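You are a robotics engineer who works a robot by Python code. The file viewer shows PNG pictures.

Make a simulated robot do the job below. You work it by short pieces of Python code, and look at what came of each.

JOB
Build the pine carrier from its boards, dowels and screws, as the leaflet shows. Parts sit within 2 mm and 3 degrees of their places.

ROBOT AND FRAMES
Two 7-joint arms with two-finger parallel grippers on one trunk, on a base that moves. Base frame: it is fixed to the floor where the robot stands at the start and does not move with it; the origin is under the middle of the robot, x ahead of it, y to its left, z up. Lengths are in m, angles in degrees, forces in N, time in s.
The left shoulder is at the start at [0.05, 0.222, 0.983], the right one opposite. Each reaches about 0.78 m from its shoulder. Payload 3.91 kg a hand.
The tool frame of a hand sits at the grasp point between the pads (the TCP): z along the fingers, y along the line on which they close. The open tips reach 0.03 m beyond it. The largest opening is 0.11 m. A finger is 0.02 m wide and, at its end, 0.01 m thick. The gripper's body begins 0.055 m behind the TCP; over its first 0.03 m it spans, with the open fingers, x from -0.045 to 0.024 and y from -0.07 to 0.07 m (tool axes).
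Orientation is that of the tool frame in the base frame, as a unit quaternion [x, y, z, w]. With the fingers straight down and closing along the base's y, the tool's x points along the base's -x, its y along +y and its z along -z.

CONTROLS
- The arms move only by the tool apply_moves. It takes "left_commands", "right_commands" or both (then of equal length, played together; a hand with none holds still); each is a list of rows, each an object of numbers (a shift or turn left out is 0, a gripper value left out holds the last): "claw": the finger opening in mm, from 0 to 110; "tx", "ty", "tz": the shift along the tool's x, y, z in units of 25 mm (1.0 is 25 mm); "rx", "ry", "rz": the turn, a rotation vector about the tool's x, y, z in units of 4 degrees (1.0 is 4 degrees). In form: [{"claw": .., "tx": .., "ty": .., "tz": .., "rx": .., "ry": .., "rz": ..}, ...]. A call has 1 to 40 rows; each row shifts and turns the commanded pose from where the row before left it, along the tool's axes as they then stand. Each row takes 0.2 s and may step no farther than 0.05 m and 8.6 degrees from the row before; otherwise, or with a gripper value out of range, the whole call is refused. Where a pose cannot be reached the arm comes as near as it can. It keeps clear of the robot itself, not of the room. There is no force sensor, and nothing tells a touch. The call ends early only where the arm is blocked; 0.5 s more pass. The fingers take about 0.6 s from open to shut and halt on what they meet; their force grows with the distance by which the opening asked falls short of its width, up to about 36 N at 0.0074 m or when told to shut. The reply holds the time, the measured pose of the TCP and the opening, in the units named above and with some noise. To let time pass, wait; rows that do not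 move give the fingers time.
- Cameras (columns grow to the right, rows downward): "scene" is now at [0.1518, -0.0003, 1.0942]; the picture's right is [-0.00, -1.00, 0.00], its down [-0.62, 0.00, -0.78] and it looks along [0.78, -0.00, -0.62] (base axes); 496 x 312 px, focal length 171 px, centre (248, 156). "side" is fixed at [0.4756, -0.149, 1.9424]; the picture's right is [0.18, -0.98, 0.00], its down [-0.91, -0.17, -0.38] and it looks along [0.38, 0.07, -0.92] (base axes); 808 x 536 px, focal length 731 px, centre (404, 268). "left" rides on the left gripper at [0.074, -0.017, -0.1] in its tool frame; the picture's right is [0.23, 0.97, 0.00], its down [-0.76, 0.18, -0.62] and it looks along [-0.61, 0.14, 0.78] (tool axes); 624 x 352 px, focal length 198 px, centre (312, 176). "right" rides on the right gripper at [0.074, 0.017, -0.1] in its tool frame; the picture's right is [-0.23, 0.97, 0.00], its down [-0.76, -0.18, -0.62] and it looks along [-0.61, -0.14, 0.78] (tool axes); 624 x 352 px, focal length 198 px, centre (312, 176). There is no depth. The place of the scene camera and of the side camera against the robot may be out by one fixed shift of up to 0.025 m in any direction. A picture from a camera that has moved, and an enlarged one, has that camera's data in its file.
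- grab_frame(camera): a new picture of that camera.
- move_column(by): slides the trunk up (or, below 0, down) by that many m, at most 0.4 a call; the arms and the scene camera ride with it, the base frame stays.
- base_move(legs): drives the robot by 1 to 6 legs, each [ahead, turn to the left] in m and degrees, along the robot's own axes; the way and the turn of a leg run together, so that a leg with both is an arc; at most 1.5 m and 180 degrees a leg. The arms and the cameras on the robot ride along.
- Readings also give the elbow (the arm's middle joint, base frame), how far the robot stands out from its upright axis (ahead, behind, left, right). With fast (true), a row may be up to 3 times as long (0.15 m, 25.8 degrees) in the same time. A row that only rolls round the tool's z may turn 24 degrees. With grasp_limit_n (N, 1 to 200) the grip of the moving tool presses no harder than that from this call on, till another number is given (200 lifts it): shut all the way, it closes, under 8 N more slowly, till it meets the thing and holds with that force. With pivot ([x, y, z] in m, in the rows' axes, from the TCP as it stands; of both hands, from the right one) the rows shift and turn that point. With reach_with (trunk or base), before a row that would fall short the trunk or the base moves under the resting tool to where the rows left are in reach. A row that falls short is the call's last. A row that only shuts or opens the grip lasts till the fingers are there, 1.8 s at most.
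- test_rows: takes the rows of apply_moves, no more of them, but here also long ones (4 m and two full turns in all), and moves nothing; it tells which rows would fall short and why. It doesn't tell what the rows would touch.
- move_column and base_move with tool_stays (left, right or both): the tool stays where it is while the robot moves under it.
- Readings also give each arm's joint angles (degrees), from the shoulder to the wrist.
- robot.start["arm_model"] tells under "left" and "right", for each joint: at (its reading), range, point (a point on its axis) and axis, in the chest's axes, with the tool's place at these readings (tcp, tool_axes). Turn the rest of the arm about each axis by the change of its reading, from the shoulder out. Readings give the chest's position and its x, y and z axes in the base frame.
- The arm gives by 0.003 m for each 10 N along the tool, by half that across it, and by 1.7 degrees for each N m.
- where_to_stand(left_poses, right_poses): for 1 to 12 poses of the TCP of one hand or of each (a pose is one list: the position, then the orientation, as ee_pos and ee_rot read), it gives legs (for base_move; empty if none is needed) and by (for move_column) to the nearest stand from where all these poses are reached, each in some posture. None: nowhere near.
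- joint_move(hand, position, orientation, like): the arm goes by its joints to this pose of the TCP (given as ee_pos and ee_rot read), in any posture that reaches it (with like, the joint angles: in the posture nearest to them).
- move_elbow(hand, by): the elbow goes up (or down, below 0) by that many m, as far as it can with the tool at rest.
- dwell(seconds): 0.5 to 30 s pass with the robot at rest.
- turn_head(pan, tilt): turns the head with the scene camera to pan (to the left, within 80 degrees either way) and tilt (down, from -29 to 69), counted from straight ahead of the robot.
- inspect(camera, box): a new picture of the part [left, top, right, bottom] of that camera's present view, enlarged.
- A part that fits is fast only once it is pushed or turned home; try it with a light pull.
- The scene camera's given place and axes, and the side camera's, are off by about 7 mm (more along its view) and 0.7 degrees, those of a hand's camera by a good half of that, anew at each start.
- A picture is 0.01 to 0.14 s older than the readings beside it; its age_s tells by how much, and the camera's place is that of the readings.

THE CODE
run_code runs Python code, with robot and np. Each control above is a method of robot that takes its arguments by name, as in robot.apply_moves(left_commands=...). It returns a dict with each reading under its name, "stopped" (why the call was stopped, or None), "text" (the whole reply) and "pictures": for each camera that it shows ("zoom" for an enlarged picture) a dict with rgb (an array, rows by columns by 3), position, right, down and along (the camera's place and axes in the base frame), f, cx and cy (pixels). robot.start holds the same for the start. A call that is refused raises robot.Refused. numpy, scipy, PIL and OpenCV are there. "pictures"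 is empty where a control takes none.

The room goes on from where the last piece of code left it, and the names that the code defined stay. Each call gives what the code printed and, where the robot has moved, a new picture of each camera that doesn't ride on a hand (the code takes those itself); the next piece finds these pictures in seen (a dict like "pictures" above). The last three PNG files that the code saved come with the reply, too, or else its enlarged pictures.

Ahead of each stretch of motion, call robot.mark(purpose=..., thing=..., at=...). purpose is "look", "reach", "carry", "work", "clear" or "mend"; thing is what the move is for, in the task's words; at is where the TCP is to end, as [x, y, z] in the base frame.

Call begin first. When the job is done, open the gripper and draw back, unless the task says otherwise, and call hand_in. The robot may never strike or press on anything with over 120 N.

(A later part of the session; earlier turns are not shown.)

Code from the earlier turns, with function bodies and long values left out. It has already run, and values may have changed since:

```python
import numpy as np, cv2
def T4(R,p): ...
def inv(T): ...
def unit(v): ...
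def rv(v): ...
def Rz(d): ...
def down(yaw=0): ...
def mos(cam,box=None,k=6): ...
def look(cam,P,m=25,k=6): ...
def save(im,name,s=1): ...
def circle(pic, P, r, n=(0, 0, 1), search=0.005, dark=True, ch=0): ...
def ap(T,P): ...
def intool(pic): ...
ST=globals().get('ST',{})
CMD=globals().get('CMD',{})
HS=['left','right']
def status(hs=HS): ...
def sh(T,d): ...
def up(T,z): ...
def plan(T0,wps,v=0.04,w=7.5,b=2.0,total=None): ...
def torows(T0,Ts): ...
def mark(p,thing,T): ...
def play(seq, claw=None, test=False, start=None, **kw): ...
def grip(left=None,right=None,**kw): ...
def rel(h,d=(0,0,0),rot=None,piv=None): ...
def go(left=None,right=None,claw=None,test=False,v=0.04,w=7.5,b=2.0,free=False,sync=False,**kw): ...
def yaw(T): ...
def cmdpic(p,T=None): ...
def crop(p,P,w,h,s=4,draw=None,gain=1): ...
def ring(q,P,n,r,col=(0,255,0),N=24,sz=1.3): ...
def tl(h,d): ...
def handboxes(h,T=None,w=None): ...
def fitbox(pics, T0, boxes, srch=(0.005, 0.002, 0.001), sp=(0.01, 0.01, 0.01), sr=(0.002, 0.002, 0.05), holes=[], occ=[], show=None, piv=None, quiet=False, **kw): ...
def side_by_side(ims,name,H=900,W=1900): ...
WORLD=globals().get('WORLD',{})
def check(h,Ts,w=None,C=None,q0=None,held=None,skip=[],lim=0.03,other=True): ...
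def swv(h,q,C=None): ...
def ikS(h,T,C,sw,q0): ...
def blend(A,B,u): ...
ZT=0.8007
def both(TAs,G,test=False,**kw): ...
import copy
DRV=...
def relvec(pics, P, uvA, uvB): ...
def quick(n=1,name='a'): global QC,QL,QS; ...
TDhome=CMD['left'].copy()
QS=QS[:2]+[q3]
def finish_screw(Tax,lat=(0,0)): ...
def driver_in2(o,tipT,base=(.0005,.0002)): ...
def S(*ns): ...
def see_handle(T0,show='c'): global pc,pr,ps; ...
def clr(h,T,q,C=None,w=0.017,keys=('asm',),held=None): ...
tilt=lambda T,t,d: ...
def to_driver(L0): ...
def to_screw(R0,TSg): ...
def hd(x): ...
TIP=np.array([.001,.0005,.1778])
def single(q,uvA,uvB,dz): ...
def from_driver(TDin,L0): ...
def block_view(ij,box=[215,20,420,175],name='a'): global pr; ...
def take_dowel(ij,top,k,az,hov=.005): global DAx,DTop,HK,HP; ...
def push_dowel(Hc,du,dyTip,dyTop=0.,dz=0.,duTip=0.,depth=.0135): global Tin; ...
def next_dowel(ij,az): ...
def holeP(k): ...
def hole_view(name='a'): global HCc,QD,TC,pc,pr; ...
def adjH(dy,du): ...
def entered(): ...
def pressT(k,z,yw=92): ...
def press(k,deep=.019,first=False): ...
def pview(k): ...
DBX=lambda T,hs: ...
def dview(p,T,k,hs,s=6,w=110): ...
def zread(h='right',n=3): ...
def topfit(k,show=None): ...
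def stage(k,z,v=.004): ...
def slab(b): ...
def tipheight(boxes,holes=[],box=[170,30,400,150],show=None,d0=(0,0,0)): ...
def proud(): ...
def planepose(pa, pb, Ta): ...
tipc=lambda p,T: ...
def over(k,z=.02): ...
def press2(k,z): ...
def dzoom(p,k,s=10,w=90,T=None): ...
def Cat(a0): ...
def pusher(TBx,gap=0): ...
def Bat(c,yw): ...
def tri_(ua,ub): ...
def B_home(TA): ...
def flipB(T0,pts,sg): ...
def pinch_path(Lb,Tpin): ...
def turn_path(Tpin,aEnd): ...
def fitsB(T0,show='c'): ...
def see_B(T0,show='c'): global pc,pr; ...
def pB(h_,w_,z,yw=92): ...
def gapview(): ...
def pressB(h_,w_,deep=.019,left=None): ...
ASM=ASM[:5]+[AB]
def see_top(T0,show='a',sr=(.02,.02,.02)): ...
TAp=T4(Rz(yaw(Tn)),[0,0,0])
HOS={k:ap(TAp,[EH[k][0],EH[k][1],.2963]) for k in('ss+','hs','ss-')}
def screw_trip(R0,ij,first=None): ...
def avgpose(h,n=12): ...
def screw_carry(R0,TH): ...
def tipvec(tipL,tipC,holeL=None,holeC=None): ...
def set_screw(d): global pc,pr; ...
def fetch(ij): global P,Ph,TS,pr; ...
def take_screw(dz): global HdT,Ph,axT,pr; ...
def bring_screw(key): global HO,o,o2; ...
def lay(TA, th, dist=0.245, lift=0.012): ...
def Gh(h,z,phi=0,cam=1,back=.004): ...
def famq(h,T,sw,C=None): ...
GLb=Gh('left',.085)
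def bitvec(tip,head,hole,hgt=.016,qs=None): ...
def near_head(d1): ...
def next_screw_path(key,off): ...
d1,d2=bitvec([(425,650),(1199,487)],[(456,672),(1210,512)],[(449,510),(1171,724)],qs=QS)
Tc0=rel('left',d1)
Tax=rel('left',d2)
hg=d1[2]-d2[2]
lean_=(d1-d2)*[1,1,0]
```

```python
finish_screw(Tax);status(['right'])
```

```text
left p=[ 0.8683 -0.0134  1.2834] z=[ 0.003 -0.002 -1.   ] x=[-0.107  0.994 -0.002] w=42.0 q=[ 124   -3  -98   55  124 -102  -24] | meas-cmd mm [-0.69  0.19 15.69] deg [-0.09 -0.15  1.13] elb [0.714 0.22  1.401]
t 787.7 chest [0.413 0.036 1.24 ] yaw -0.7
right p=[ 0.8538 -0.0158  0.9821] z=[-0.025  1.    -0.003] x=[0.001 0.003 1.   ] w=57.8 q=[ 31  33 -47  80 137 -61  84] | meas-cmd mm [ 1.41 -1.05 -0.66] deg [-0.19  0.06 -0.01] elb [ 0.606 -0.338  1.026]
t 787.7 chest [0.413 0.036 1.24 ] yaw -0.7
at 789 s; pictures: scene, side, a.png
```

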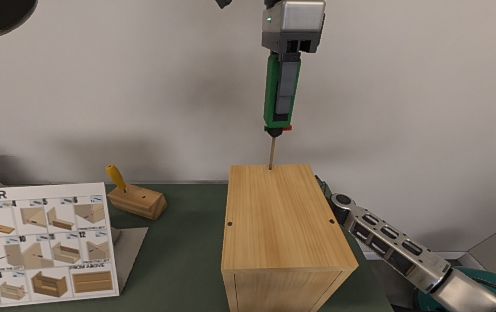

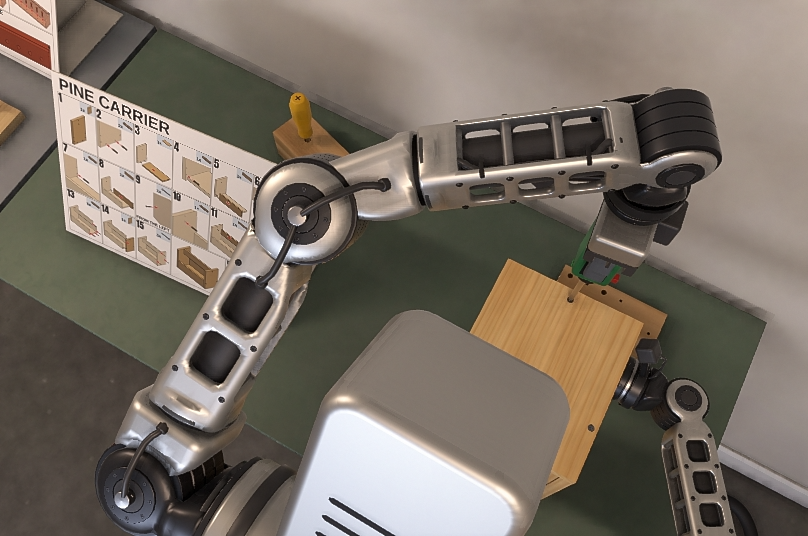

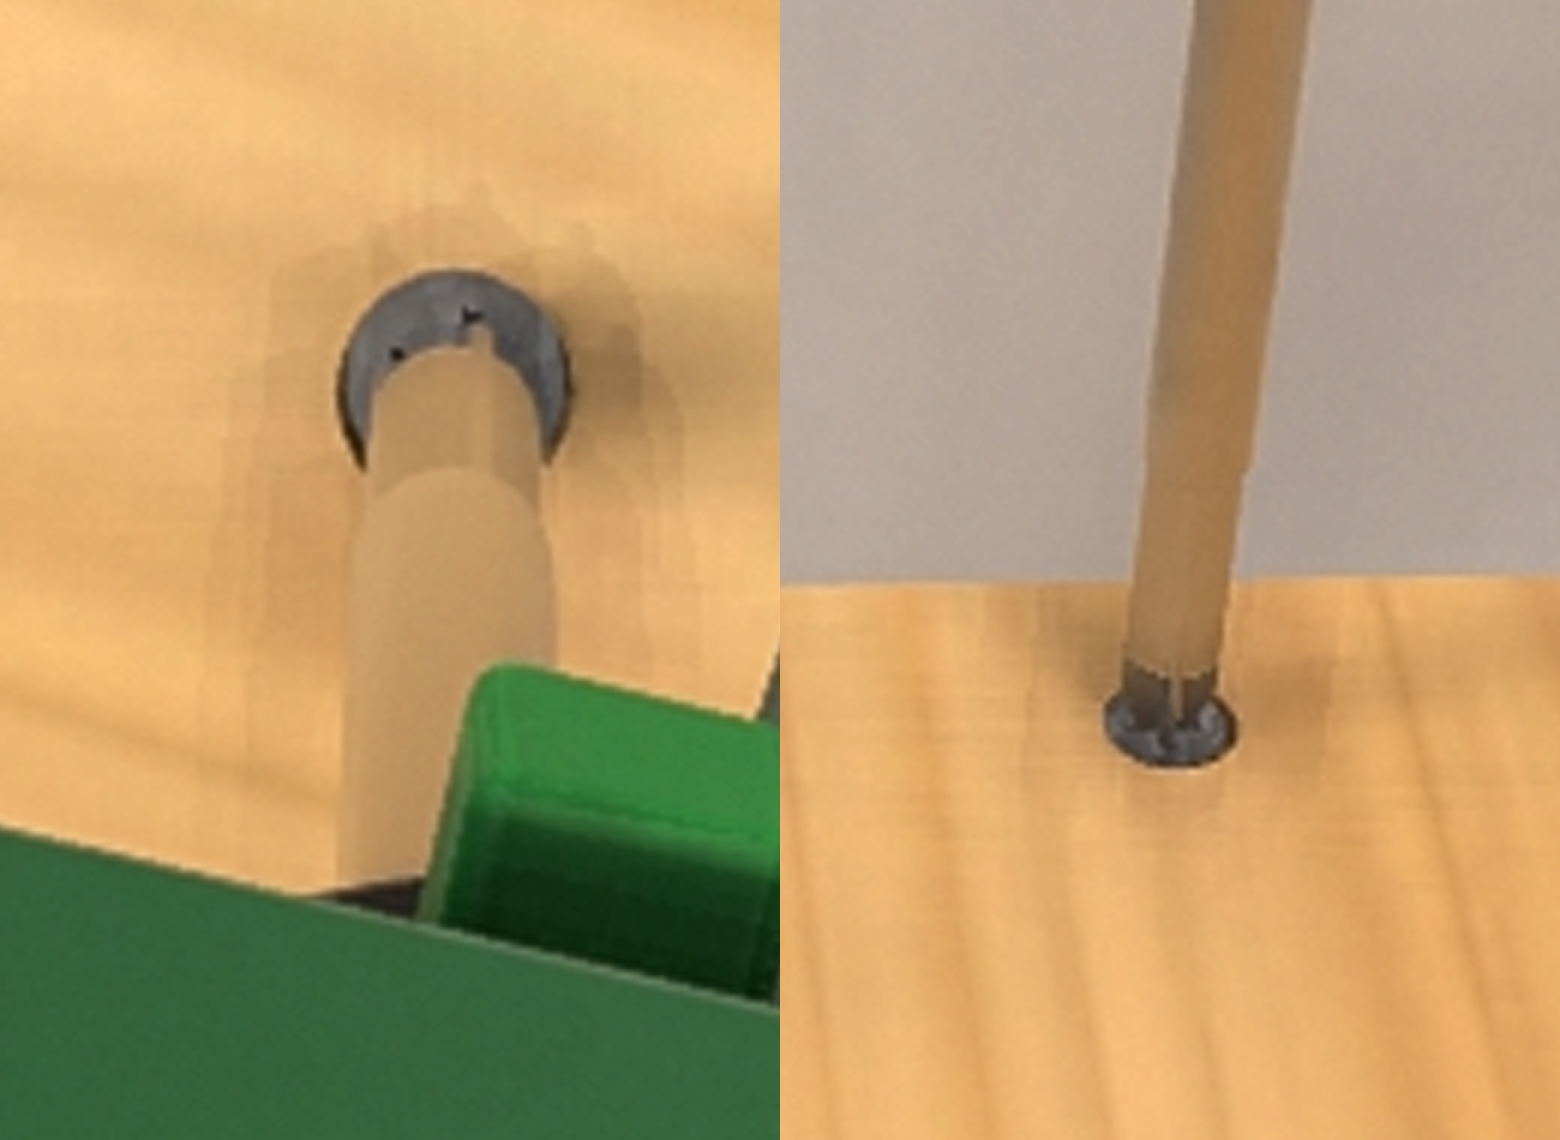

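```python
A0=QS[1].rgb[620:860,280:540].astype(float);quick();ch=np.abs(QS[1].rgb[620:860,280:540]-A0).mean();print('change',ch);assert ch<4
WORLD.pop('screws',None);L0=CMD['left'];Thov=up(TDhome,.078)
sl=plan(L0,[(up(L0,.022),.008),(up(L0,.045),.016),T4(down(-68),[.89,.12,1.305]),T4(down(-52),[.92,.23,1.25]),T4(down(-30),[.98,.36,1.14]),up(Thov,.03),(Thov,.012)],b=1.8)
check('left',sl[4:],held=DRV,lim=.05);r=play({'left':sl},test=True);assert 'short' not in r['text']
mark('carry','screwdriver',Thov);play({'left':sl});status()
pl=intool(mos('left',[270,55,360,125]));o=circle(pl,[.0002,.0007,.1865],.0054,n=(0,0,-1),search=.005);print('holder hole in tool',o[0].round(4),o[1:3])
q=crop(pl,[0,0,.17],130,150,6,gain=1.5);ring(q,TIP,[0,0,1],.0007,(255,0,255),N=8);print(q.p(TIP),q.p(o[0]))
pc=look('scene',np.array([[.997,.414,.87],[.997,.414,.9]]),m=14);qc=crop(pc,[.9977,.4125,.878],130,150,6,gain=1.5);side_by_side([q,qc],'a',H=900)
pz=look('scene',HOS['hs'][None],m=14);save(crop(pz,HOS['hs'],110,110,5,gain=1.3),'b')
```

```text
change 1.0767521367521367
left 18 rows, end q [ 90.  39. -89.  46.  89. -91. -12.] limit margin 7 err 0.000 | held-asm 16@0, held-drivers 7@17, fing-drivers 48@17
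22 rows: every row is in reach
left p=[0.9993 0.409  1.0591] z=[-0.002  0.002 -1.   ] x=[-0.945  0.326  0.003] w=42.0 q=[ 102   38 -117   47  110  -83  -12] | meas-cmd mm [ 0.88 -2.24  1.28] deg [-0.11  0.21  0.04] elb [0.711 0.423 1.281]
right p=[ 0.8539 -0.0158  0.9821] z=[-0.025  1.    -0.003] x=[0.001 0.003 1.   ] w=57.8 q=[ 31  33 -47  81 137 -61  84] | meas-cmd mm [ 1.46 -1.04 -0.67] deg [-0.2   0.07 -0.01] elb [ 0.606 -0.337  1.024]
t 793.4 chest [0.416 0.036 1.239] yaw -0.7
holder hole in tool [0.0045 0.0015 0.1865] (np.float64(0.0052451219034310645), np.float64(0.7916666666666666))
[414.8149 368.5606] [464.0788 211.6389]
at 793 s; pictures: scene, side, a.png, b.png
```

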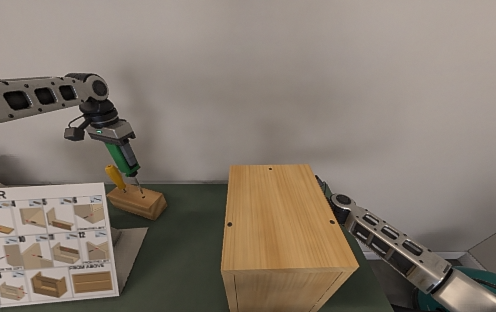

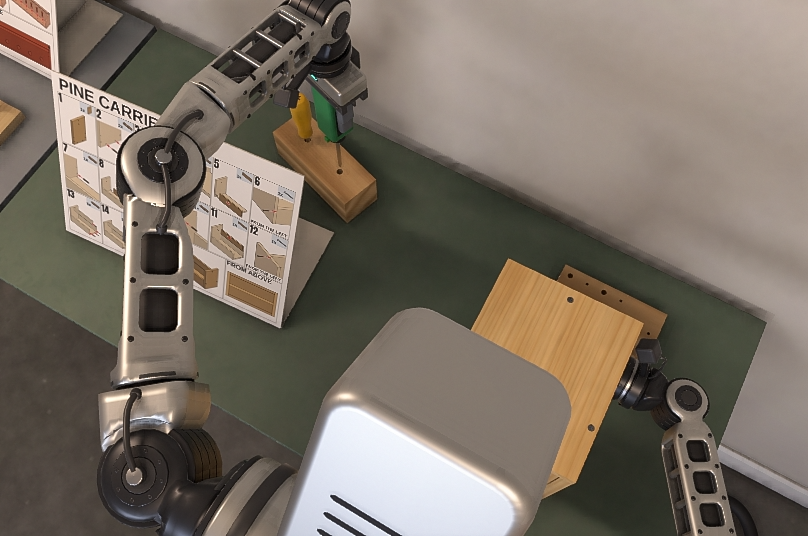

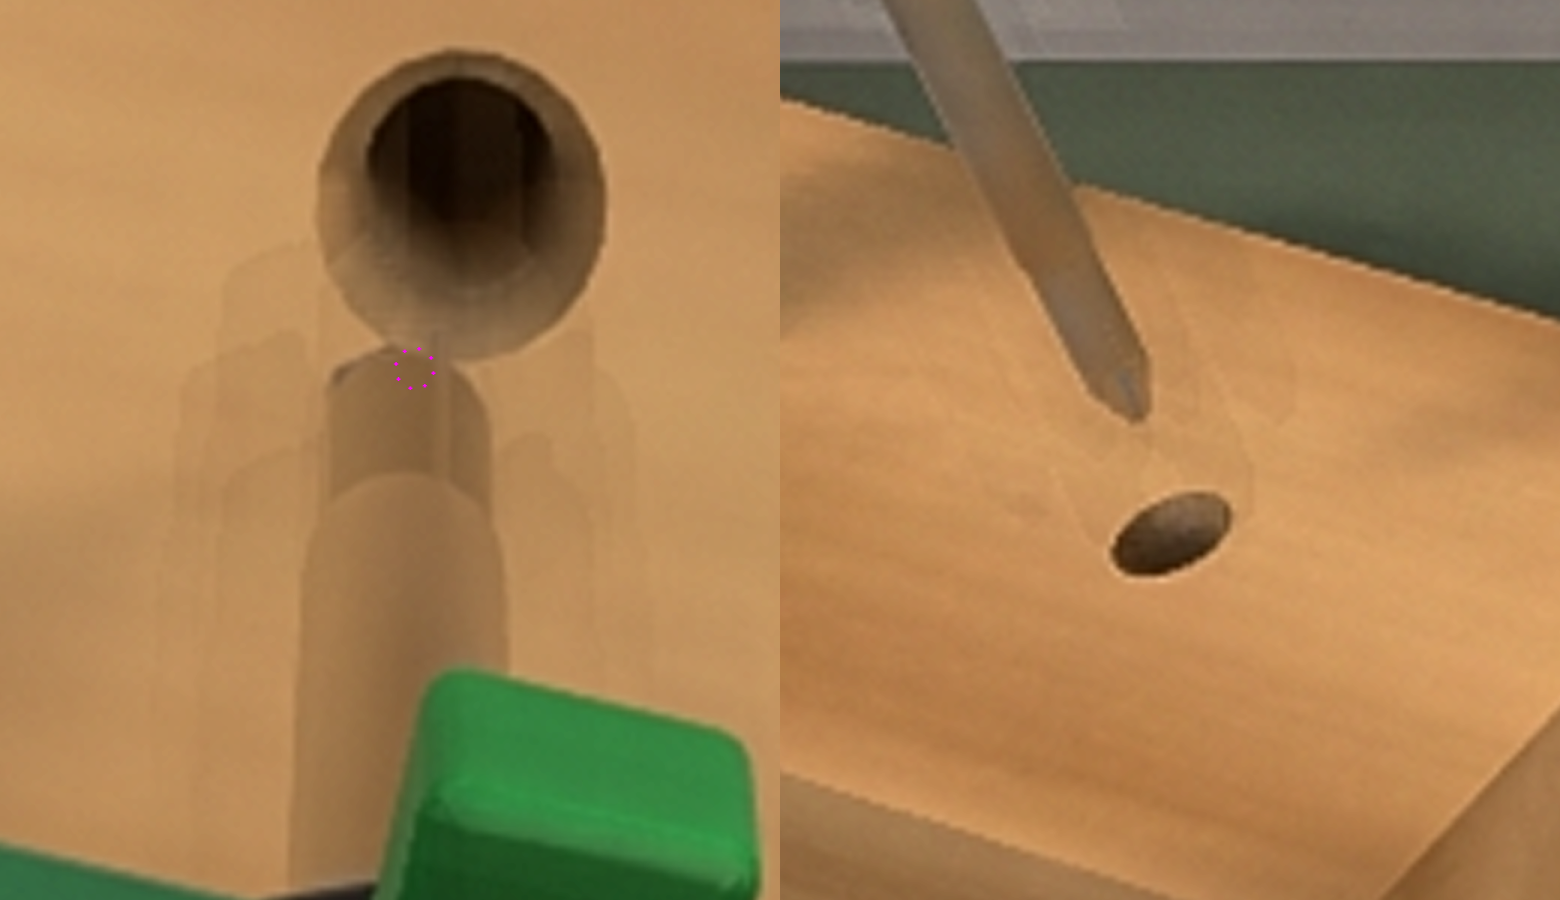

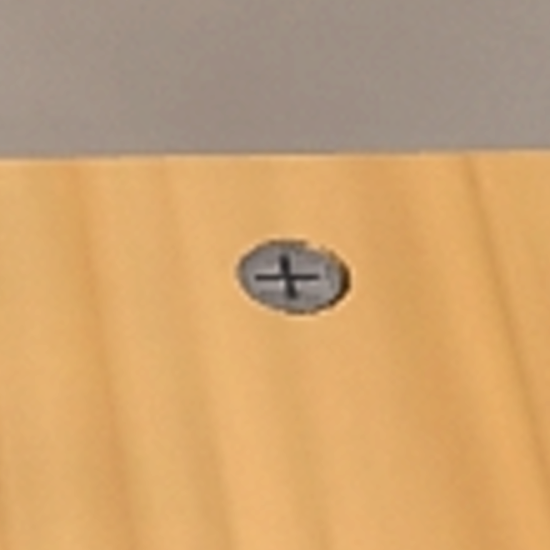

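```python
qw=copy.copy(q);cmdpic(qw)
d,res=relvec([qw,qc],ap(CMD['left'],TIP),[(412,364),(1136-780,414)],[(463,206),(1171-780,534)]);dt=CMD['left'][:3,:3].T@d;print((d*1e3).round(2),res,'in tool',(dt*1e3).round(2))
assert np.linalg.norm(dt[:2]-(o[0]-TIP)[:2])<.0015
oo=(TIP+np.r_[(dt[:2]+(o[0]-TIP)[:2])/2*.9,.01],)
TDin=driver_in2(oo,TIP,base=(.0002,.0001))
pl=mos('left',[200,40,430,270],k=3);pc=look('scene',np.array([[.997,.414,.87],[.997,.414,1.0]]),m=20);side_by_side([pl,pc],'a',H=800)
```

```text
[-7.3  -4.68 -9.16] [ 3.   2.   9.9 -2.4] in tool [ 5.36 -6.85  9.14]
Traceback (most recent call last):
  File "code314", line 3, in <module>
    assert np.linalg.norm(dt[:2]-(o[0]-TIP)[:2])<.0015
           ^^^^^^^^^^^^^^^^^^^^^^^^^^^^^^^^^^^^^^^^^^^
AssertionError
at 793 s; pictures: none, as the robot has not moved
```

```python
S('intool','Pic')
pl=cmdpic(mos('left',[270,55,360,125]));qw=crop(pl,ap(CMD['left'],[0,0,.17]),130,150,6,gain=1.5);print(qw.p(ap(CMD['left'],TIP)),qc.p(ap(CMD['left'],TIP)))
d,res=relvec([qw,qc],ap(CMD['left'],TIP),[(412,364),(1136-780,414)],[(463,206),(1171-780,534)]);dt=CMD['left'][:3,:3].T@d;print((d*1e3).round(2),res,'in tool',(dt*1e3).round(2));side_by_side([qw,qc],'a',H=900)
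```

```text
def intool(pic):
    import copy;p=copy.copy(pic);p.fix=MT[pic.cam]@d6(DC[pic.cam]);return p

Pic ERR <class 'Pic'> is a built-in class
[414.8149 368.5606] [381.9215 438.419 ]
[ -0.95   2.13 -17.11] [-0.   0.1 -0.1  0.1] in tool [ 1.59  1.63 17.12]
at 793 s; pictures: a.png
```

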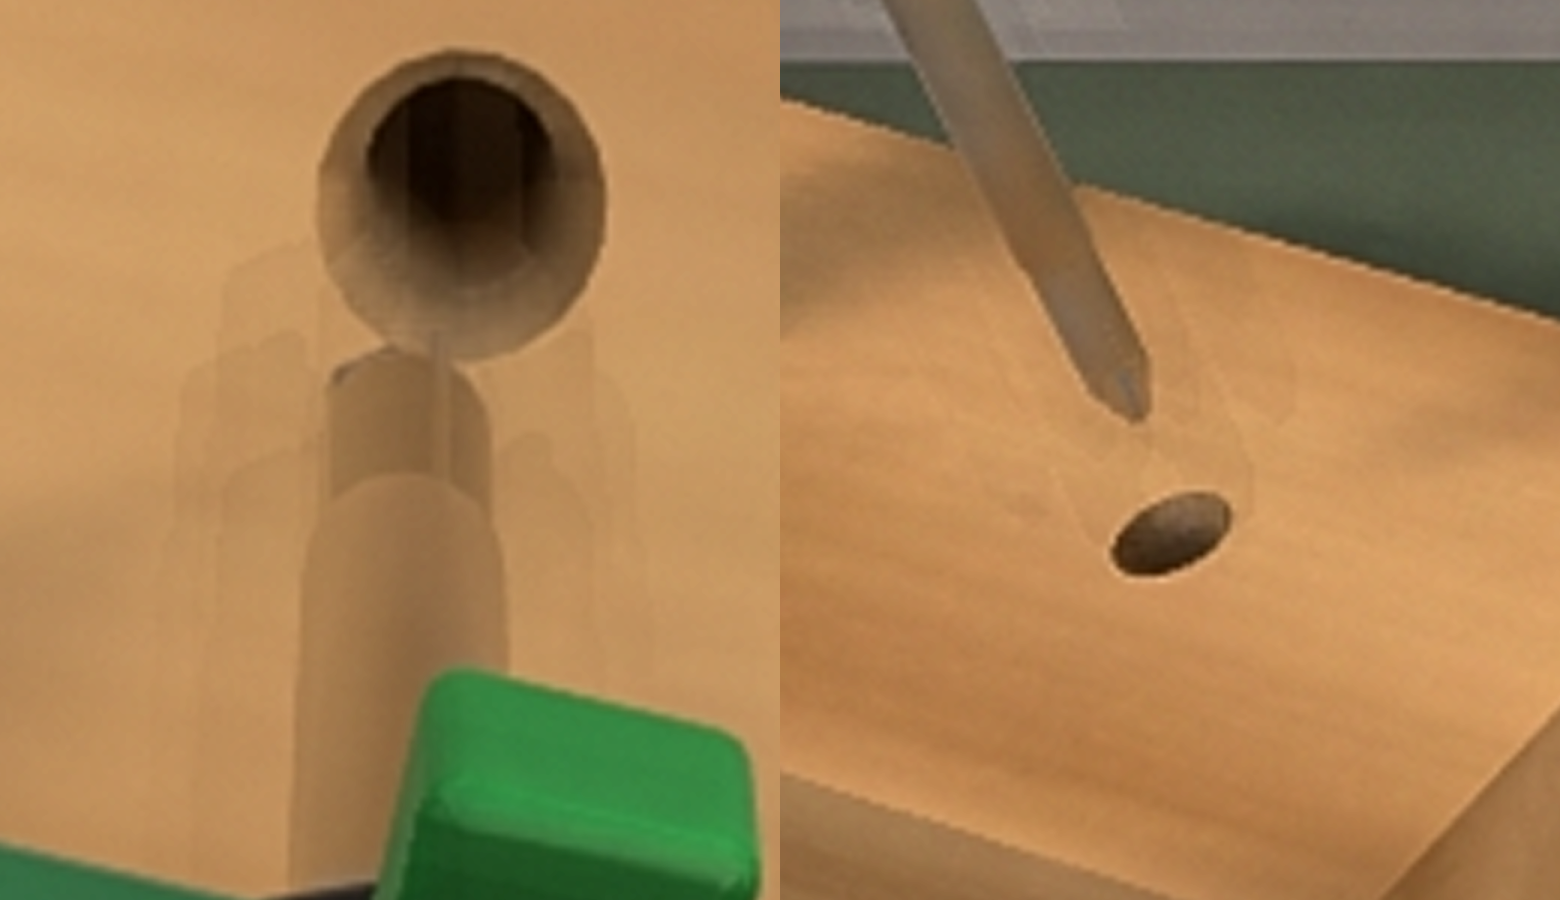

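```python
axd=unit(np.array([.001,.0004,.174])-[.0002,.0001,0]);Rw=CMD['left'][:3,:3];rot=np.degrees(np.cross(Rw@axd,[0,0,-1.]))
TDin=rel('left',[d[0],d[1],0],rot=rot,piv=ap(CMD['left'],TIP));TDin[2,3]=.9792;print(rot,TDin[:3,3])
mark('carry','screwdriver',TDin);go(left=[(up(TDin,0.068),0.004),(up(TDin,0.052),0.006),(up(TDin,0.012),0.016),(TDin,0.006)],b=1.5);status(['left'])
pl=mos('left',[200,40,430,270],k=3);pc=look('scene',np.array([[.997,.414,.87],[.997,.414,1.0]]),m=20);side_by_side([pl,pc],'a',H=800)
```

```text
[-0.3996 -0.1471 -0.    ] [0.997  0.4146 0.9792]
left p=[0.9974 0.4129 0.9814] z=[-0.002  0.001 -1.   ] x=[-0.945  0.326  0.002] w=42.0 q=[  94   37 -118   46  110  -74  -13] | meas-cmd mm [ 0.39 -1.71  2.22] deg [0.22 0.35 0.05] elb [0.719 0.418 1.242]
t 796.1 chest [0.416 0.037 1.237] yaw -0.7
at 796 s; pictures: scene, side, a.png
```

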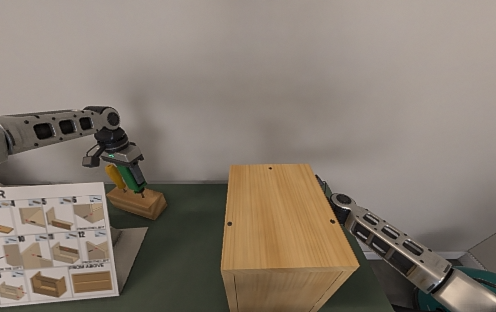

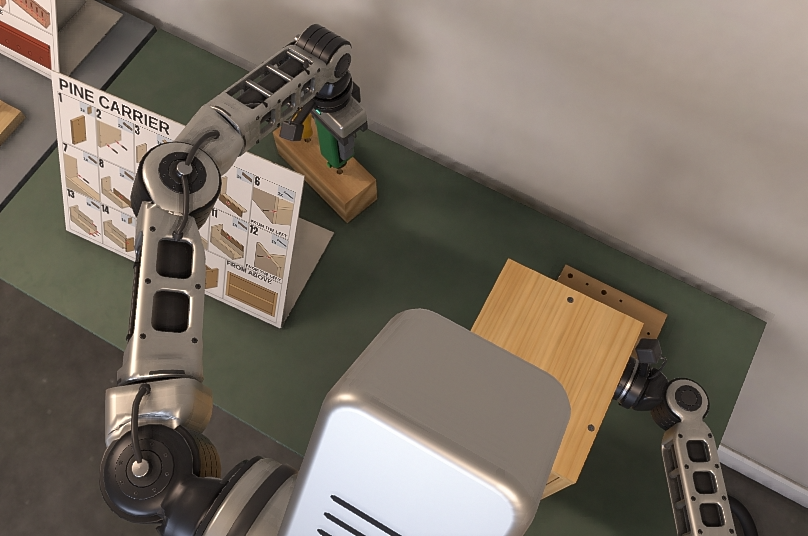

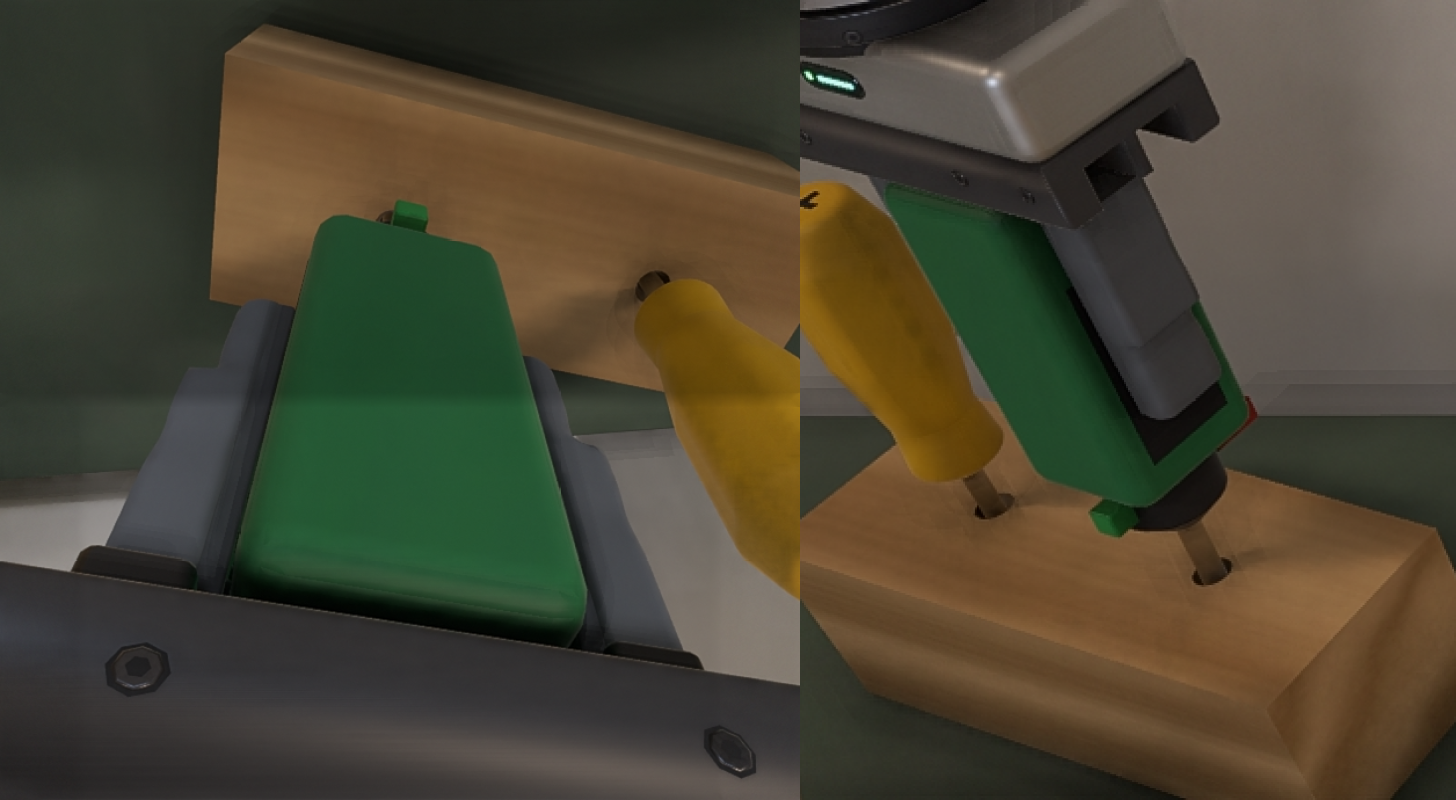

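```python
Tn=see_top(TAp,show=None,sr=(.003,.003,.02));TAp=T4(Rz(yaw(Tn)),[0,0,0]);TAp[:3,3]=ap(Tn,[.105,0,.2963])-TAp[:3,:3]@[.105,0,.2963];TAp[2,3]=.8165;WORLD['asm']=(TAp,ASM);print(TAp[:3,3],yaw(TAp))
WORLD['green']=(TDin,DRV[1])
TLg=TAp@GLb;Lpre=TLg@T4(np.eye(3),[0,0,-.05]);L0=CMD['left'];Lu=up(TDin,.115)
def ori(u): return blend(Lu,Lpre,u)[:3,:3]
wp=[(up(TDin,.02),.015),Lu,T4(ori(.2),[.955,.31,1.105]),T4(ori(.45),[.895,.185,1.06]),T4(ori(.68),[.865,.125,.975]),T4(ori(.88),[.855,.085,.92]),(Lpre,.022)]
sl=plan(L0,wp,w=8.3)
for x in wp[2:6]: print(x[:3,2].round(2),x[:3,0].round(2))
check('left',sl[3:]+[TLg],w=.084,lim=.06)
r=play({'left':sl},test=True)
TAs=[lay(TAp,t) for t in np.linspace(0,90,19)]
r=robot.test_rows(left_commands=torows(L0,sl[2::2]+[TLg]+[T@GLb for T in TAs[::2]]));print(r['text'][:700])
print(WORLD['leaflet'][1])
```

```text
box p [ 0.6724 -0.0155  0.8151] shift mm [ 0.92 -0.43 -1.02] rot [-0.07 -0.2  -0.49] sd [0.05 0.04 0.09] [0.03 0.02 0.03] holes 3
    0x-z+:0.02(44) 0x-y-:-0.12(101) 0x-y+:-0.13(97) 0y-z+:0.17(35) 0y+z+:0.17(35) 0x-z-:0.16(15) 0x+z+:-0.12(30)
[ 0.6713 -0.0151  0.8165] 0.9337773322675288
[-0.25 -0.25 -0.94] [-0.97  0.07  0.24]
[-0.4  -0.59 -0.71] [-0.8  -0.15  0.58]
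[-0.34 -0.85 -0.4 ] [-0.5  -0.2   0.84]
[-0.15 -0.98 -0.14] [-0.18 -0.11  0.98]
left 20 rows, end q [ 20.   6. -26.  66. 108. -68.  81.] limit margin 12 err 0.000 | fing-drivers 38@0, fing-green 22@0, fore-leaflet 23@11, fing-otherarm 43@14, fing-asm 13@19, body-asm 32@19, body-table 56@18, wrist-table 59@18, wrist-asm 52@19, body-otherarm 57@19
22 rows: every row is in reach
every row is in reach
[([-0.002, 0, 0], [0.005, 0.418, 0.305])]
at 796 s; pictures: scene, side, 3876_zoom.png, 3877_zoom.png, 3878_zoom.png
```

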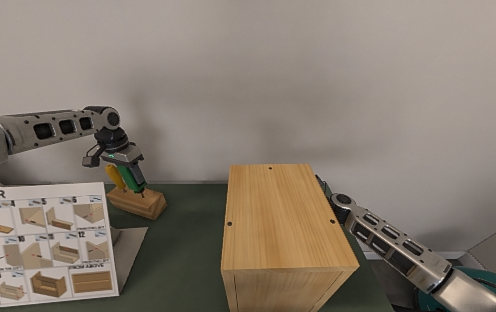

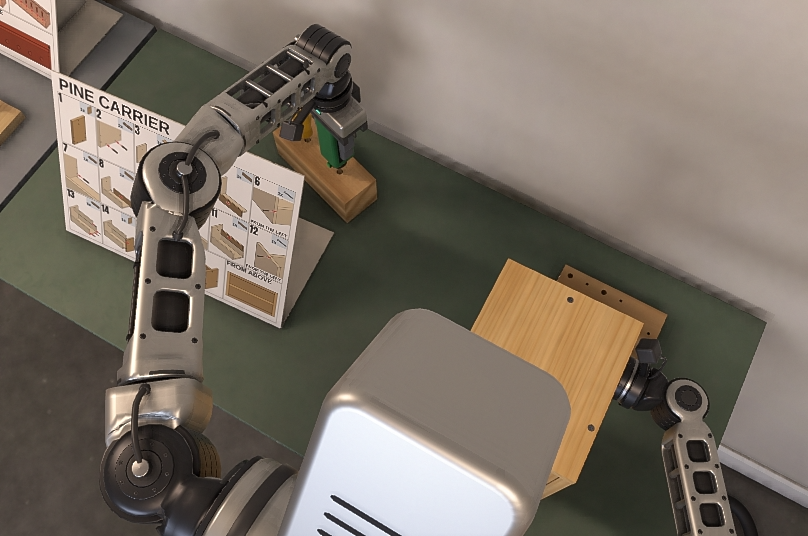

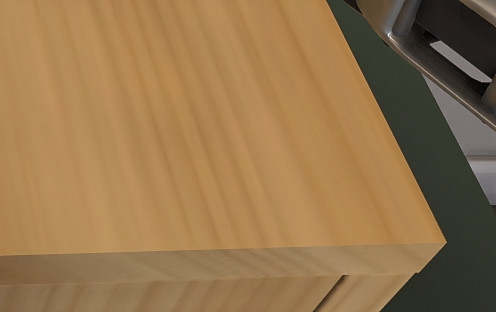

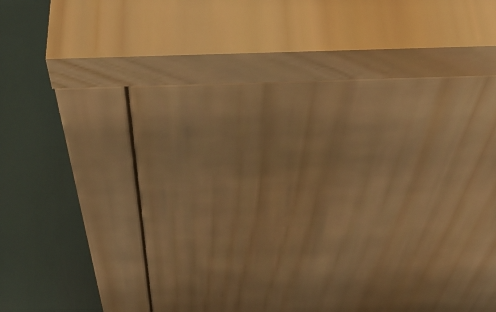

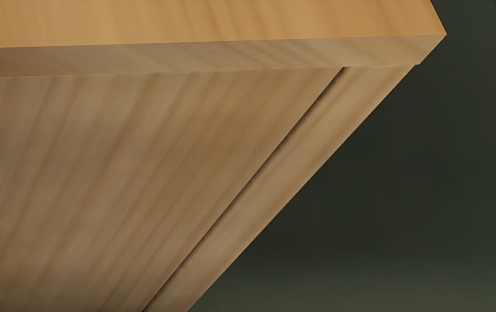

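```python
def sweep(h,Ts,keys=('leaflet',),sws=(70,90,110,130),w=.084):
    for sw in sws:
        q=np.array(ST[h+'_joint angles'],float);out=[]
        for T in Ts:
            q2,e=ikS(h,T,ST['C'],sw,q)
            if e<.05:
                q=q2;c=clr(h,T,q,w=w,keys=keys);out.append(str(min(c.values())) if c else '.')
            else: out.append('x')
        print(sw,' '.join(out))
print(swv('left',ST['left_joint angles'],ST['C']))
sweep('left',sl[4:]+[TLg])
wp=[(up(TDin,.02),.015),Lu,T4(ori(.15),[.95,.30,1.115]),T4(ori(.35),[.89,.165,1.075]),T4(ori(.6),[.86,.10,.985]),T4(ori(.85),[.853,.065,.925]),(Lpre,.016)]
sl=plan(L0,wp,w=8.3);print(len(sl));sweep('left',sl[4:]+[TLg]);sweep('left',sl[4:]+[TLg],keys=('asm',),sws=(100,));check('left',sl[3:]+[TLg],w=.084,lim=.06)
```

```text
65.36288478221955
70 . . . . . . . . . . 36 x x x x x x x x
90 . . . . . . . . . 46 25 20 21 22 x x x x x
110 . . . . . . . . . 35 22 22 23 25 32 43 . . .
130 . x x x x x . . 48 32 28 29 31 34 41 . . . .
24
70 . . . . . . . . . . . . . x x x x x x x x
90 . . . . . . . . . . . . 47 42 40 40 x x x x x
110 . . . . . . . . . . . . 47 44 42 43 46 . . . .
130 . x x x x x x . . . . . . . . . . . . . .
100 . . . . . . . 42 31 35 43 49 42 37 33 30 26 22 x x x
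left 22 rows, end q [ 20.   6. -26.  66. 108. -68.  81.] limit margin 14 err 0.000 | fing-drivers 34@0, fing-green 21@0, fing-asm 13@21, body-asm 32@21, fing-otherarm 17@15, fore-leaflet 48@14, cam-asm 56@13, body-table 56@20, wrist-table 59@20, wrist-asm 52@21, body-otherarm 57@21
at 796 s; pictures: none, as the robot has not moved
```

```python
wp=[(up(TDin,.02),.015),Lu,T4(ori(.15),[.95,.30,1.115]),T4(ori(.35),[.89,.168,1.075]),T4(ori(.6),[.86,.106,.985]),T4(ori(.85),[.853,.069,.925]),(Lpre,.016)]
sl=plan(L0,wp,w=8.3);r=play({'left':sl},test=True);assert 'short' not in r['text']
mark('clear','screwdriver',Lu);grip(left=62)
mark('reach','handle',Lpre);play({'left':sl},claw={'left':{9:84}});status()
pl=cmdpic(mos('left',[124,0,504,260],k=3))
Tf=fitbox([pl],TAp,ASM,occ=handboxes('left',CMD['left'])+handboxes('right'),srch=(0.005,0.002,0.001),sp=(.004,.002,.001),sr=(.003,.003,.01),piv=[.181,0,.085],show='a');M=inv(CMD['left'])@Tf@GLb;print(M.round(4))
save(look('scene',np.array([[.997,.414,.87],[.997,.414,1.03]]),m=20),'b')
```

```text
23 rows: every row is in reach
left p=[0.851  0.0399 0.9029] z=[ 0.014 -1.     0.004] x=[0.001 0.004 1.   ] w=83.7 q=[ 30  26 -56  68 144 -57  68] | meas-cmd mm [-0.38 -1.98  1.42] deg [-0.21  0.03 -0.16] elb [0.621 0.369 1.008]
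right p=[ 0.8539 -0.0157  0.9821] z=[-0.025  1.    -0.003] x=[0.001 0.003 1.   ] w=57.8 q=[ 31  33 -47  81 137 -61  84] | meas-cmd mm [ 1.49 -1.02 -0.66] deg [-0.19  0.06  0.  ] elb [ 0.606 -0.339  1.027]
t 801.6 chest [0.415 0.036 1.239] yaw -0.7
box p [ 0.6731 -0.0141  0.8143] shift mm [ 1.86  0.68 -2.25] rot [ 0.19  0.01 -0.01] sd [0.06 0.3  0.54] [0.12 0.07 0.07] holes 0
    0y-z+:-0.37(6) 0x+y-:-0.09(51) 0x+y+:-0.01(44) 0x-y+:0.01(23)
[[ 1.      0.0001 -0.0033 -0.0022]
 [-0.0001  1.      0.0002 -0.0019]
 [ 0.0033 -0.0002  1.      0.0494]
 [ 0.      0.      0.      1.    ]]
at 802 s; pictures: scene, side, a.png, b.png
```

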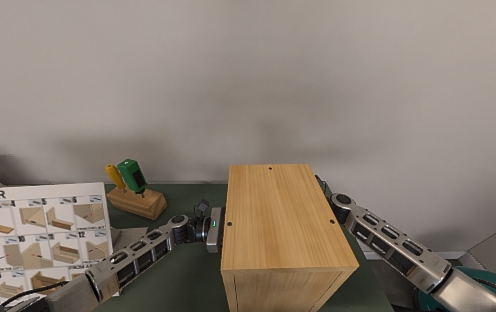

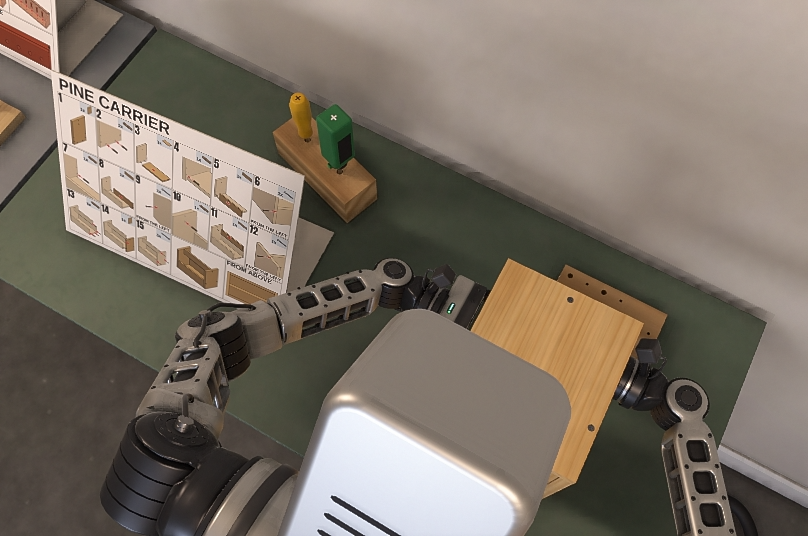

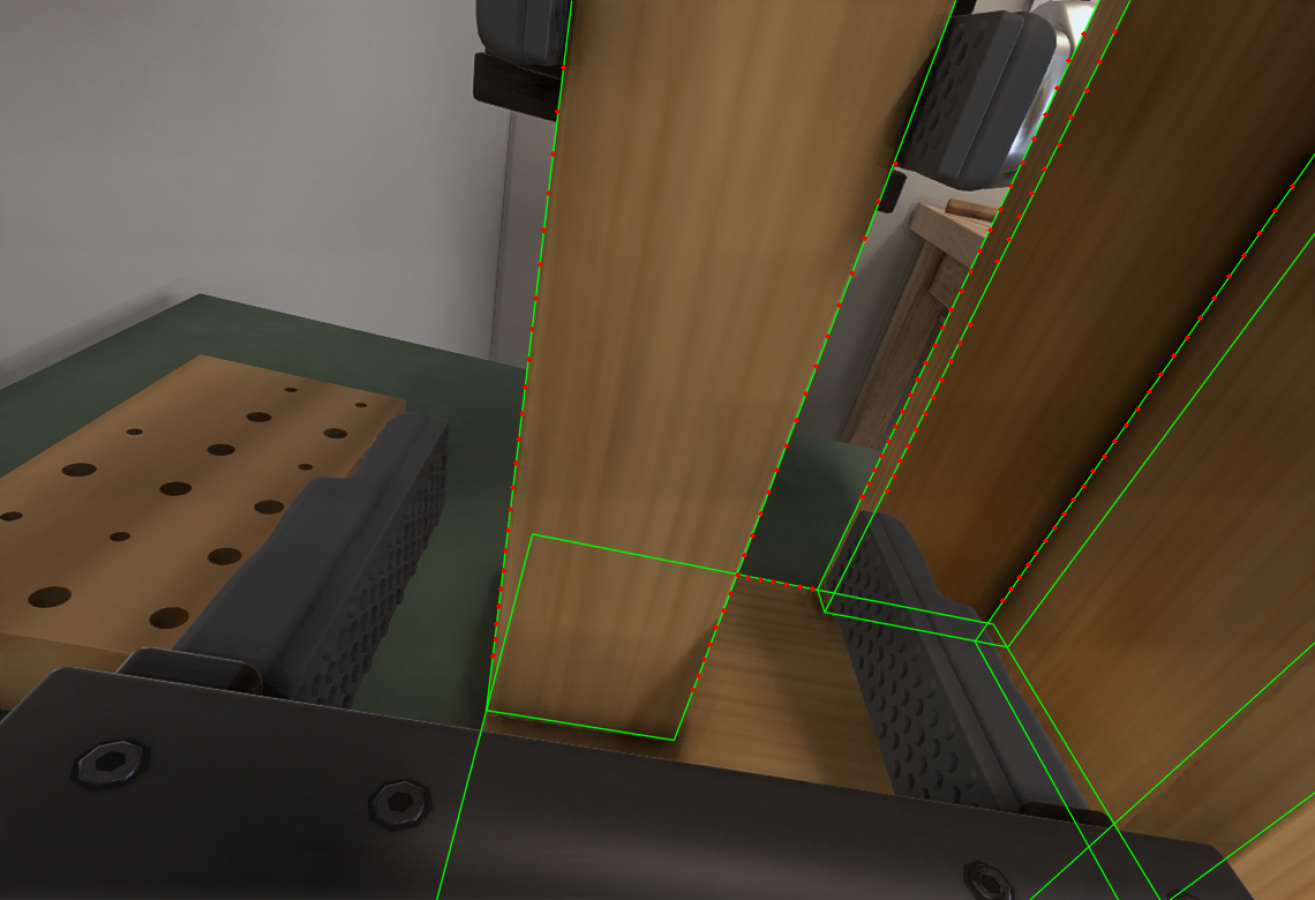

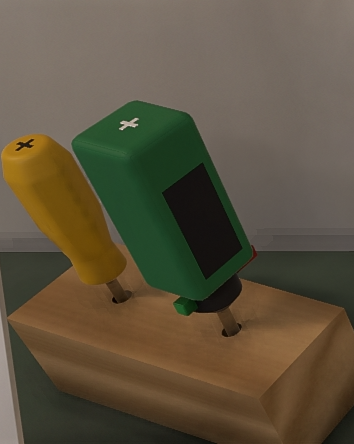

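```python
TLg=tl('left',[0,M[1,3],M[2,3]]);mark('reach','handle',TLg);go(left=[(TLg,.016)],b=1.5);grip(left=0);status()
CMD['left']=sh(CMD['left'],[.0002,-.0016,.0014]);CMD['right']=sh(CMD['right'],[.0012,-.0003,-.0008])
TA0=sh(TAp,[.001,0,0]);G={h:inv(TA0)@CMD[h] for h in HS};print({h:G[h][:3,3].round(4) for h in HS})
TAend=lay(TA0,90,lift=0);TAend[2,3]=ZT
wp=[(up(TA0,.004),.004),(lay(TA0,0,lift=.016),.008)]+[(lay(TA0,t,lift=.02),.03) for t in range(10,91,10)]+[(up(TAend,.006),.006),(up(TAend,-.0003),.003)]
TAs=plan(TA0,wp,w=6,b=2);print(len(TAs),TAend.round(3))
WORLD.pop('asm',None)
for h in HS: check(h,[T@G[h] for T in TAs],held=(inv(G[h]),ASM) if h=='left' else None,other=False,lim=0.06,w=0.085)
r=both(TAs,G,test=True)
```

```text
left p=[ 0.8531 -0.0079  0.9023] z=[ 0.012 -1.     0.003] x=[-0.     0.003  1.   ] w=58.1 q=[ 32  19 -57  65 142 -54  69] | meas-cmd mm [-0.99 -0.39  0.81] deg [-0.18 -0.03 -0.27] elb [0.631 0.336 0.997]
right p=[ 0.8539 -0.0157  0.9821] z=[-0.025  1.    -0.003] x=[0.001 0.003 1.   ] w=57.8 q=[ 31  33 -47  81 137 -61  84] | meas-cmd mm [ 1.5  -1.02 -0.66] deg [-0.19  0.06 -0.  ] elb [ 0.606 -0.339  1.027]
t 803.9 chest [0.415 0.036 1.238] yaw -0.7
{'left': array([0.182 , 0.0031, 0.0864]), 'right': array([ 0.1813, -0.0029,  0.1655])}
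24 [[ 0.    -0.016 -1.     0.901]
 [ 0.     1.    -0.016 -0.011]
 [ 1.     0.     0.     0.801]
 [ 0.     0.     0.     1.   ]]
left 24 rows, end q [ 14.  12. -28.  92. 103. -61.  10.] limit margin 30 err 0.000 | body-table 58@0, held-table -0@23, held-block 36@19
right 24 rows, end q [ -3.  24. -16. 108. 109. -71.   8.] limit margin 33 err 0.000 | 
24 rows: every row is in reach
at 804 s; pictures: scene, side
```

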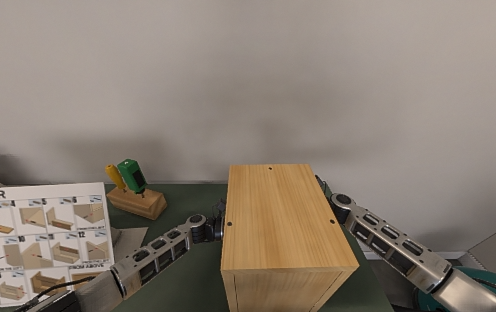

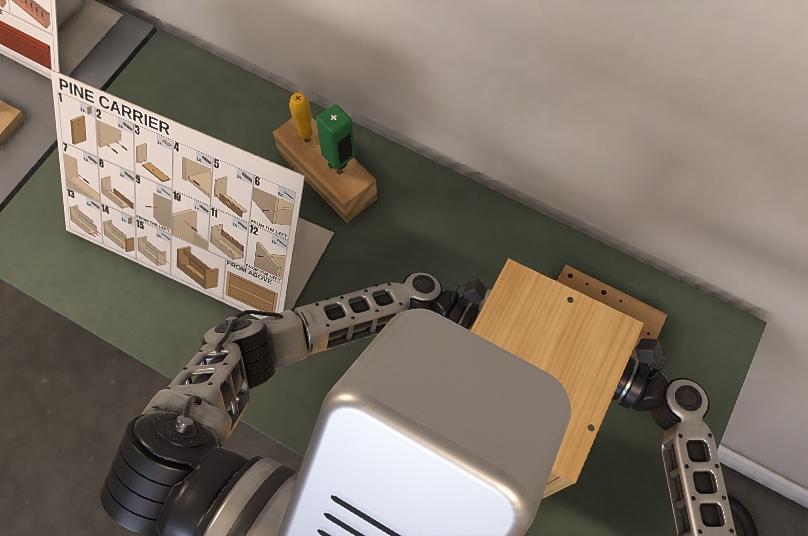

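```python
mark('carry','carrier',TAs[-1]@G['left']);both(TAs,G);status()
WORLD['asm']=(TAend,ASM)
pl=mos('left',k=2);pr=mos('right',k=2);save(np.vstack([pl.rgb,pr.rgb]),'a')
```

```text
left p=[ 0.8151 -0.0087  0.9808] z=[ 0.015 -1.    -0.002] x=[-1.    -0.015  0.002] w=58.0 q=[ 22  23 -43  92 119 -48   4] | meas-cmd mm [ 0.26  1.03 -1.62] deg [ 0.12  0.13 -0.08] elb [0.588 0.362 0.986]
right p=[ 0.7366 -0.0172  0.9821] z=[-0.009  1.    -0.008] x=[-1.    -0.009  0.001] w=57.8 q=[  3  36 -29 108 121 -57   2] | meas-cmd mm [ 0.71 -0.27  0.34] deg [ 0.02  0.04 -0.41] elb [ 0.488 -0.355  0.993]
t 809.1 chest [0.417 0.035 1.238] yaw -0.7
at 809 s; pictures: scene, side, a.png
```

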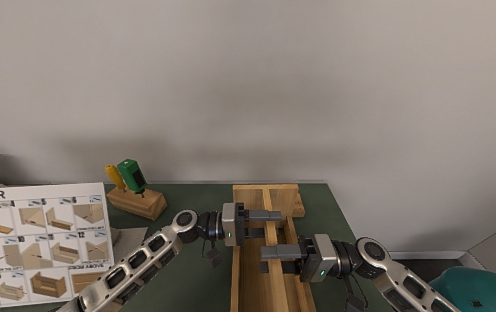

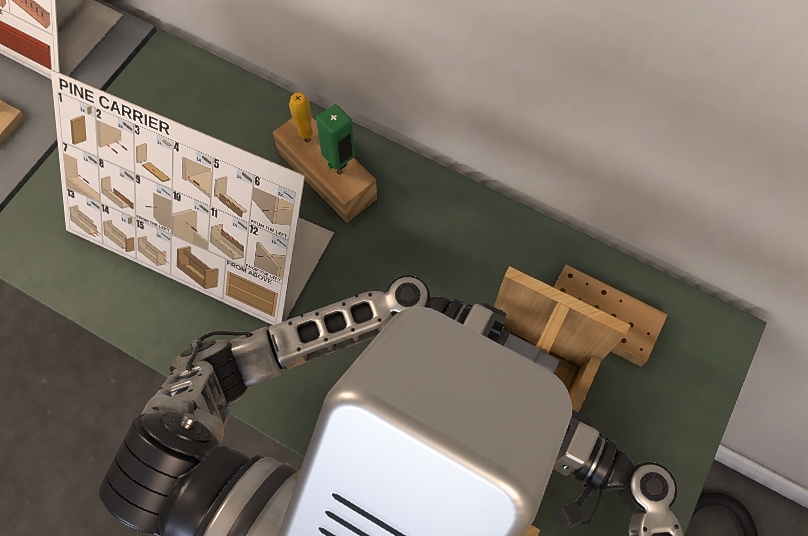

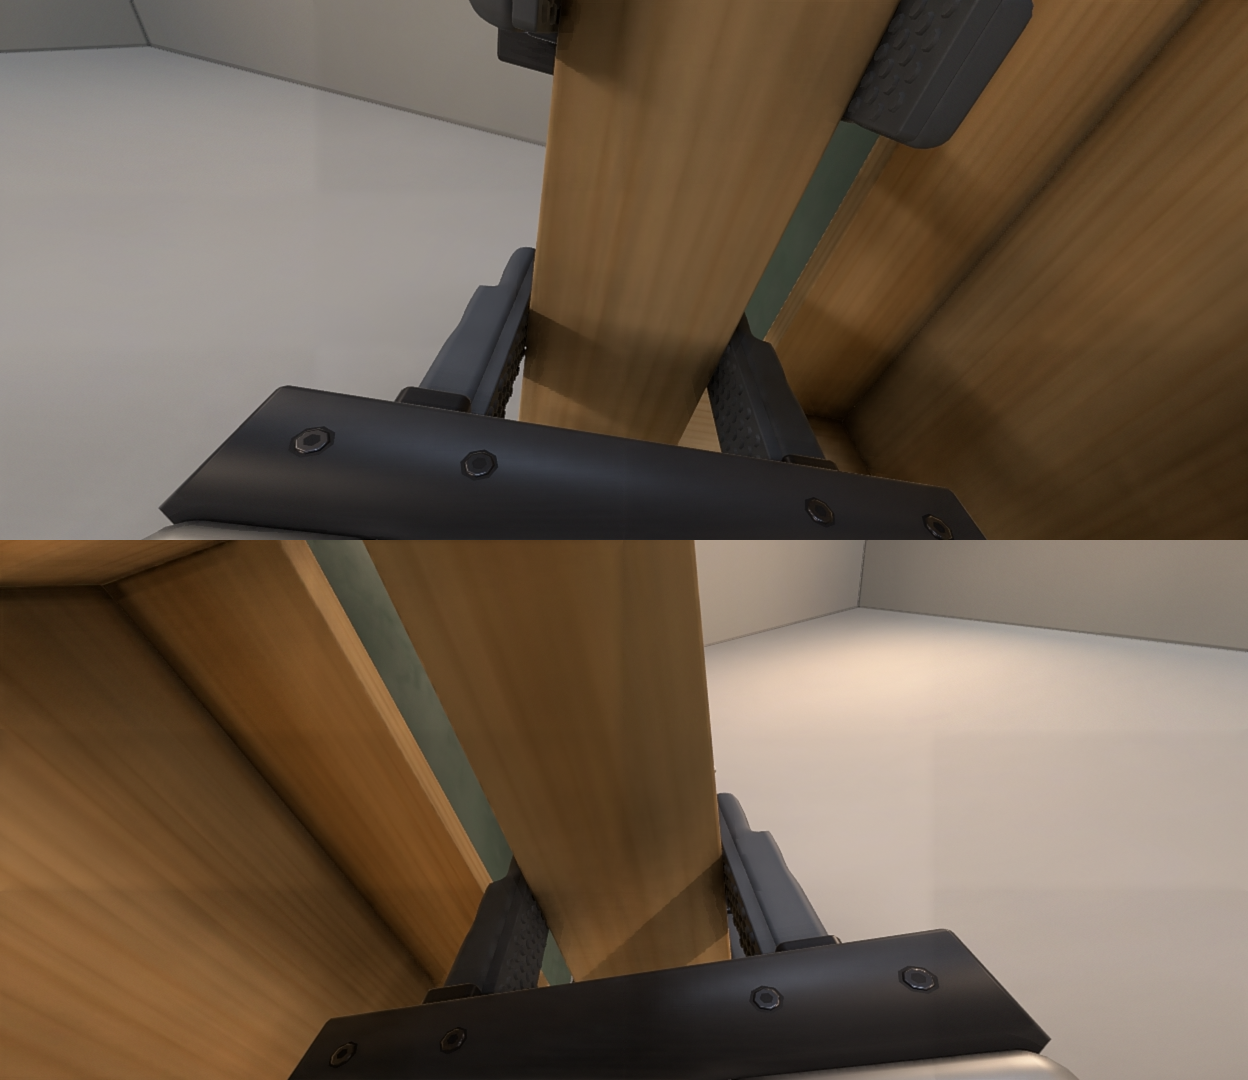

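```python
L0,R0=CMD['left'],CMD['right']
def turned(T,rot,p): return T4(rv(rot)@T[:3,:3],p)
sl=plan(L0,[(sh(L0,[0,.05,0]),.02),turned(L0,[15,0,0],[.785,.075,1.03]),turned(L0,[35,0,0],[.74,.17,1.12])])
sr_=plan(R0,[(sh(R0,[0,-.055,0]),.02),turned(R0,[-12,0,0],[.735,-.12,1.015]),turned(R0,[-35,0,0],[.73,-.20,1.10])],total=len(sl))
print(swv('left',ST['left_joint angles'],ST['C']));sweep('left',sl,sws=(90,110,130),w=.08)
check('left',sl,w=.08,lim=.06);check('right',sr_,w=.08,lim=.06);r=play({'left':sl,'right':sr_},test=True)
```

```text
139.7359236250409
90 x x x x . . . . . .
110 . . . . . . . . . .
130 . . . . . . . . . .
left 10 rows, end q [ 24.  60. -15. 132. 109. -72.  52.] limit margin 12 err 0.000 | wrist-asm 55@0, body-asm 33@0, body-otherarm 58@0, fing-asm 10@2, fing-otherarm 48@0
right 10 rows, end q [ -0.  66.   8. 122. 121. -82.  31.] limit margin 22 err 0.000 | body-asm 32@1, body-otherarm 44@0, cam-asm 20@0, fing-asm 11@1, fing-otherarm 57@0
10 rows: every row is in reach
at 809 s; pictures: scene, side
```

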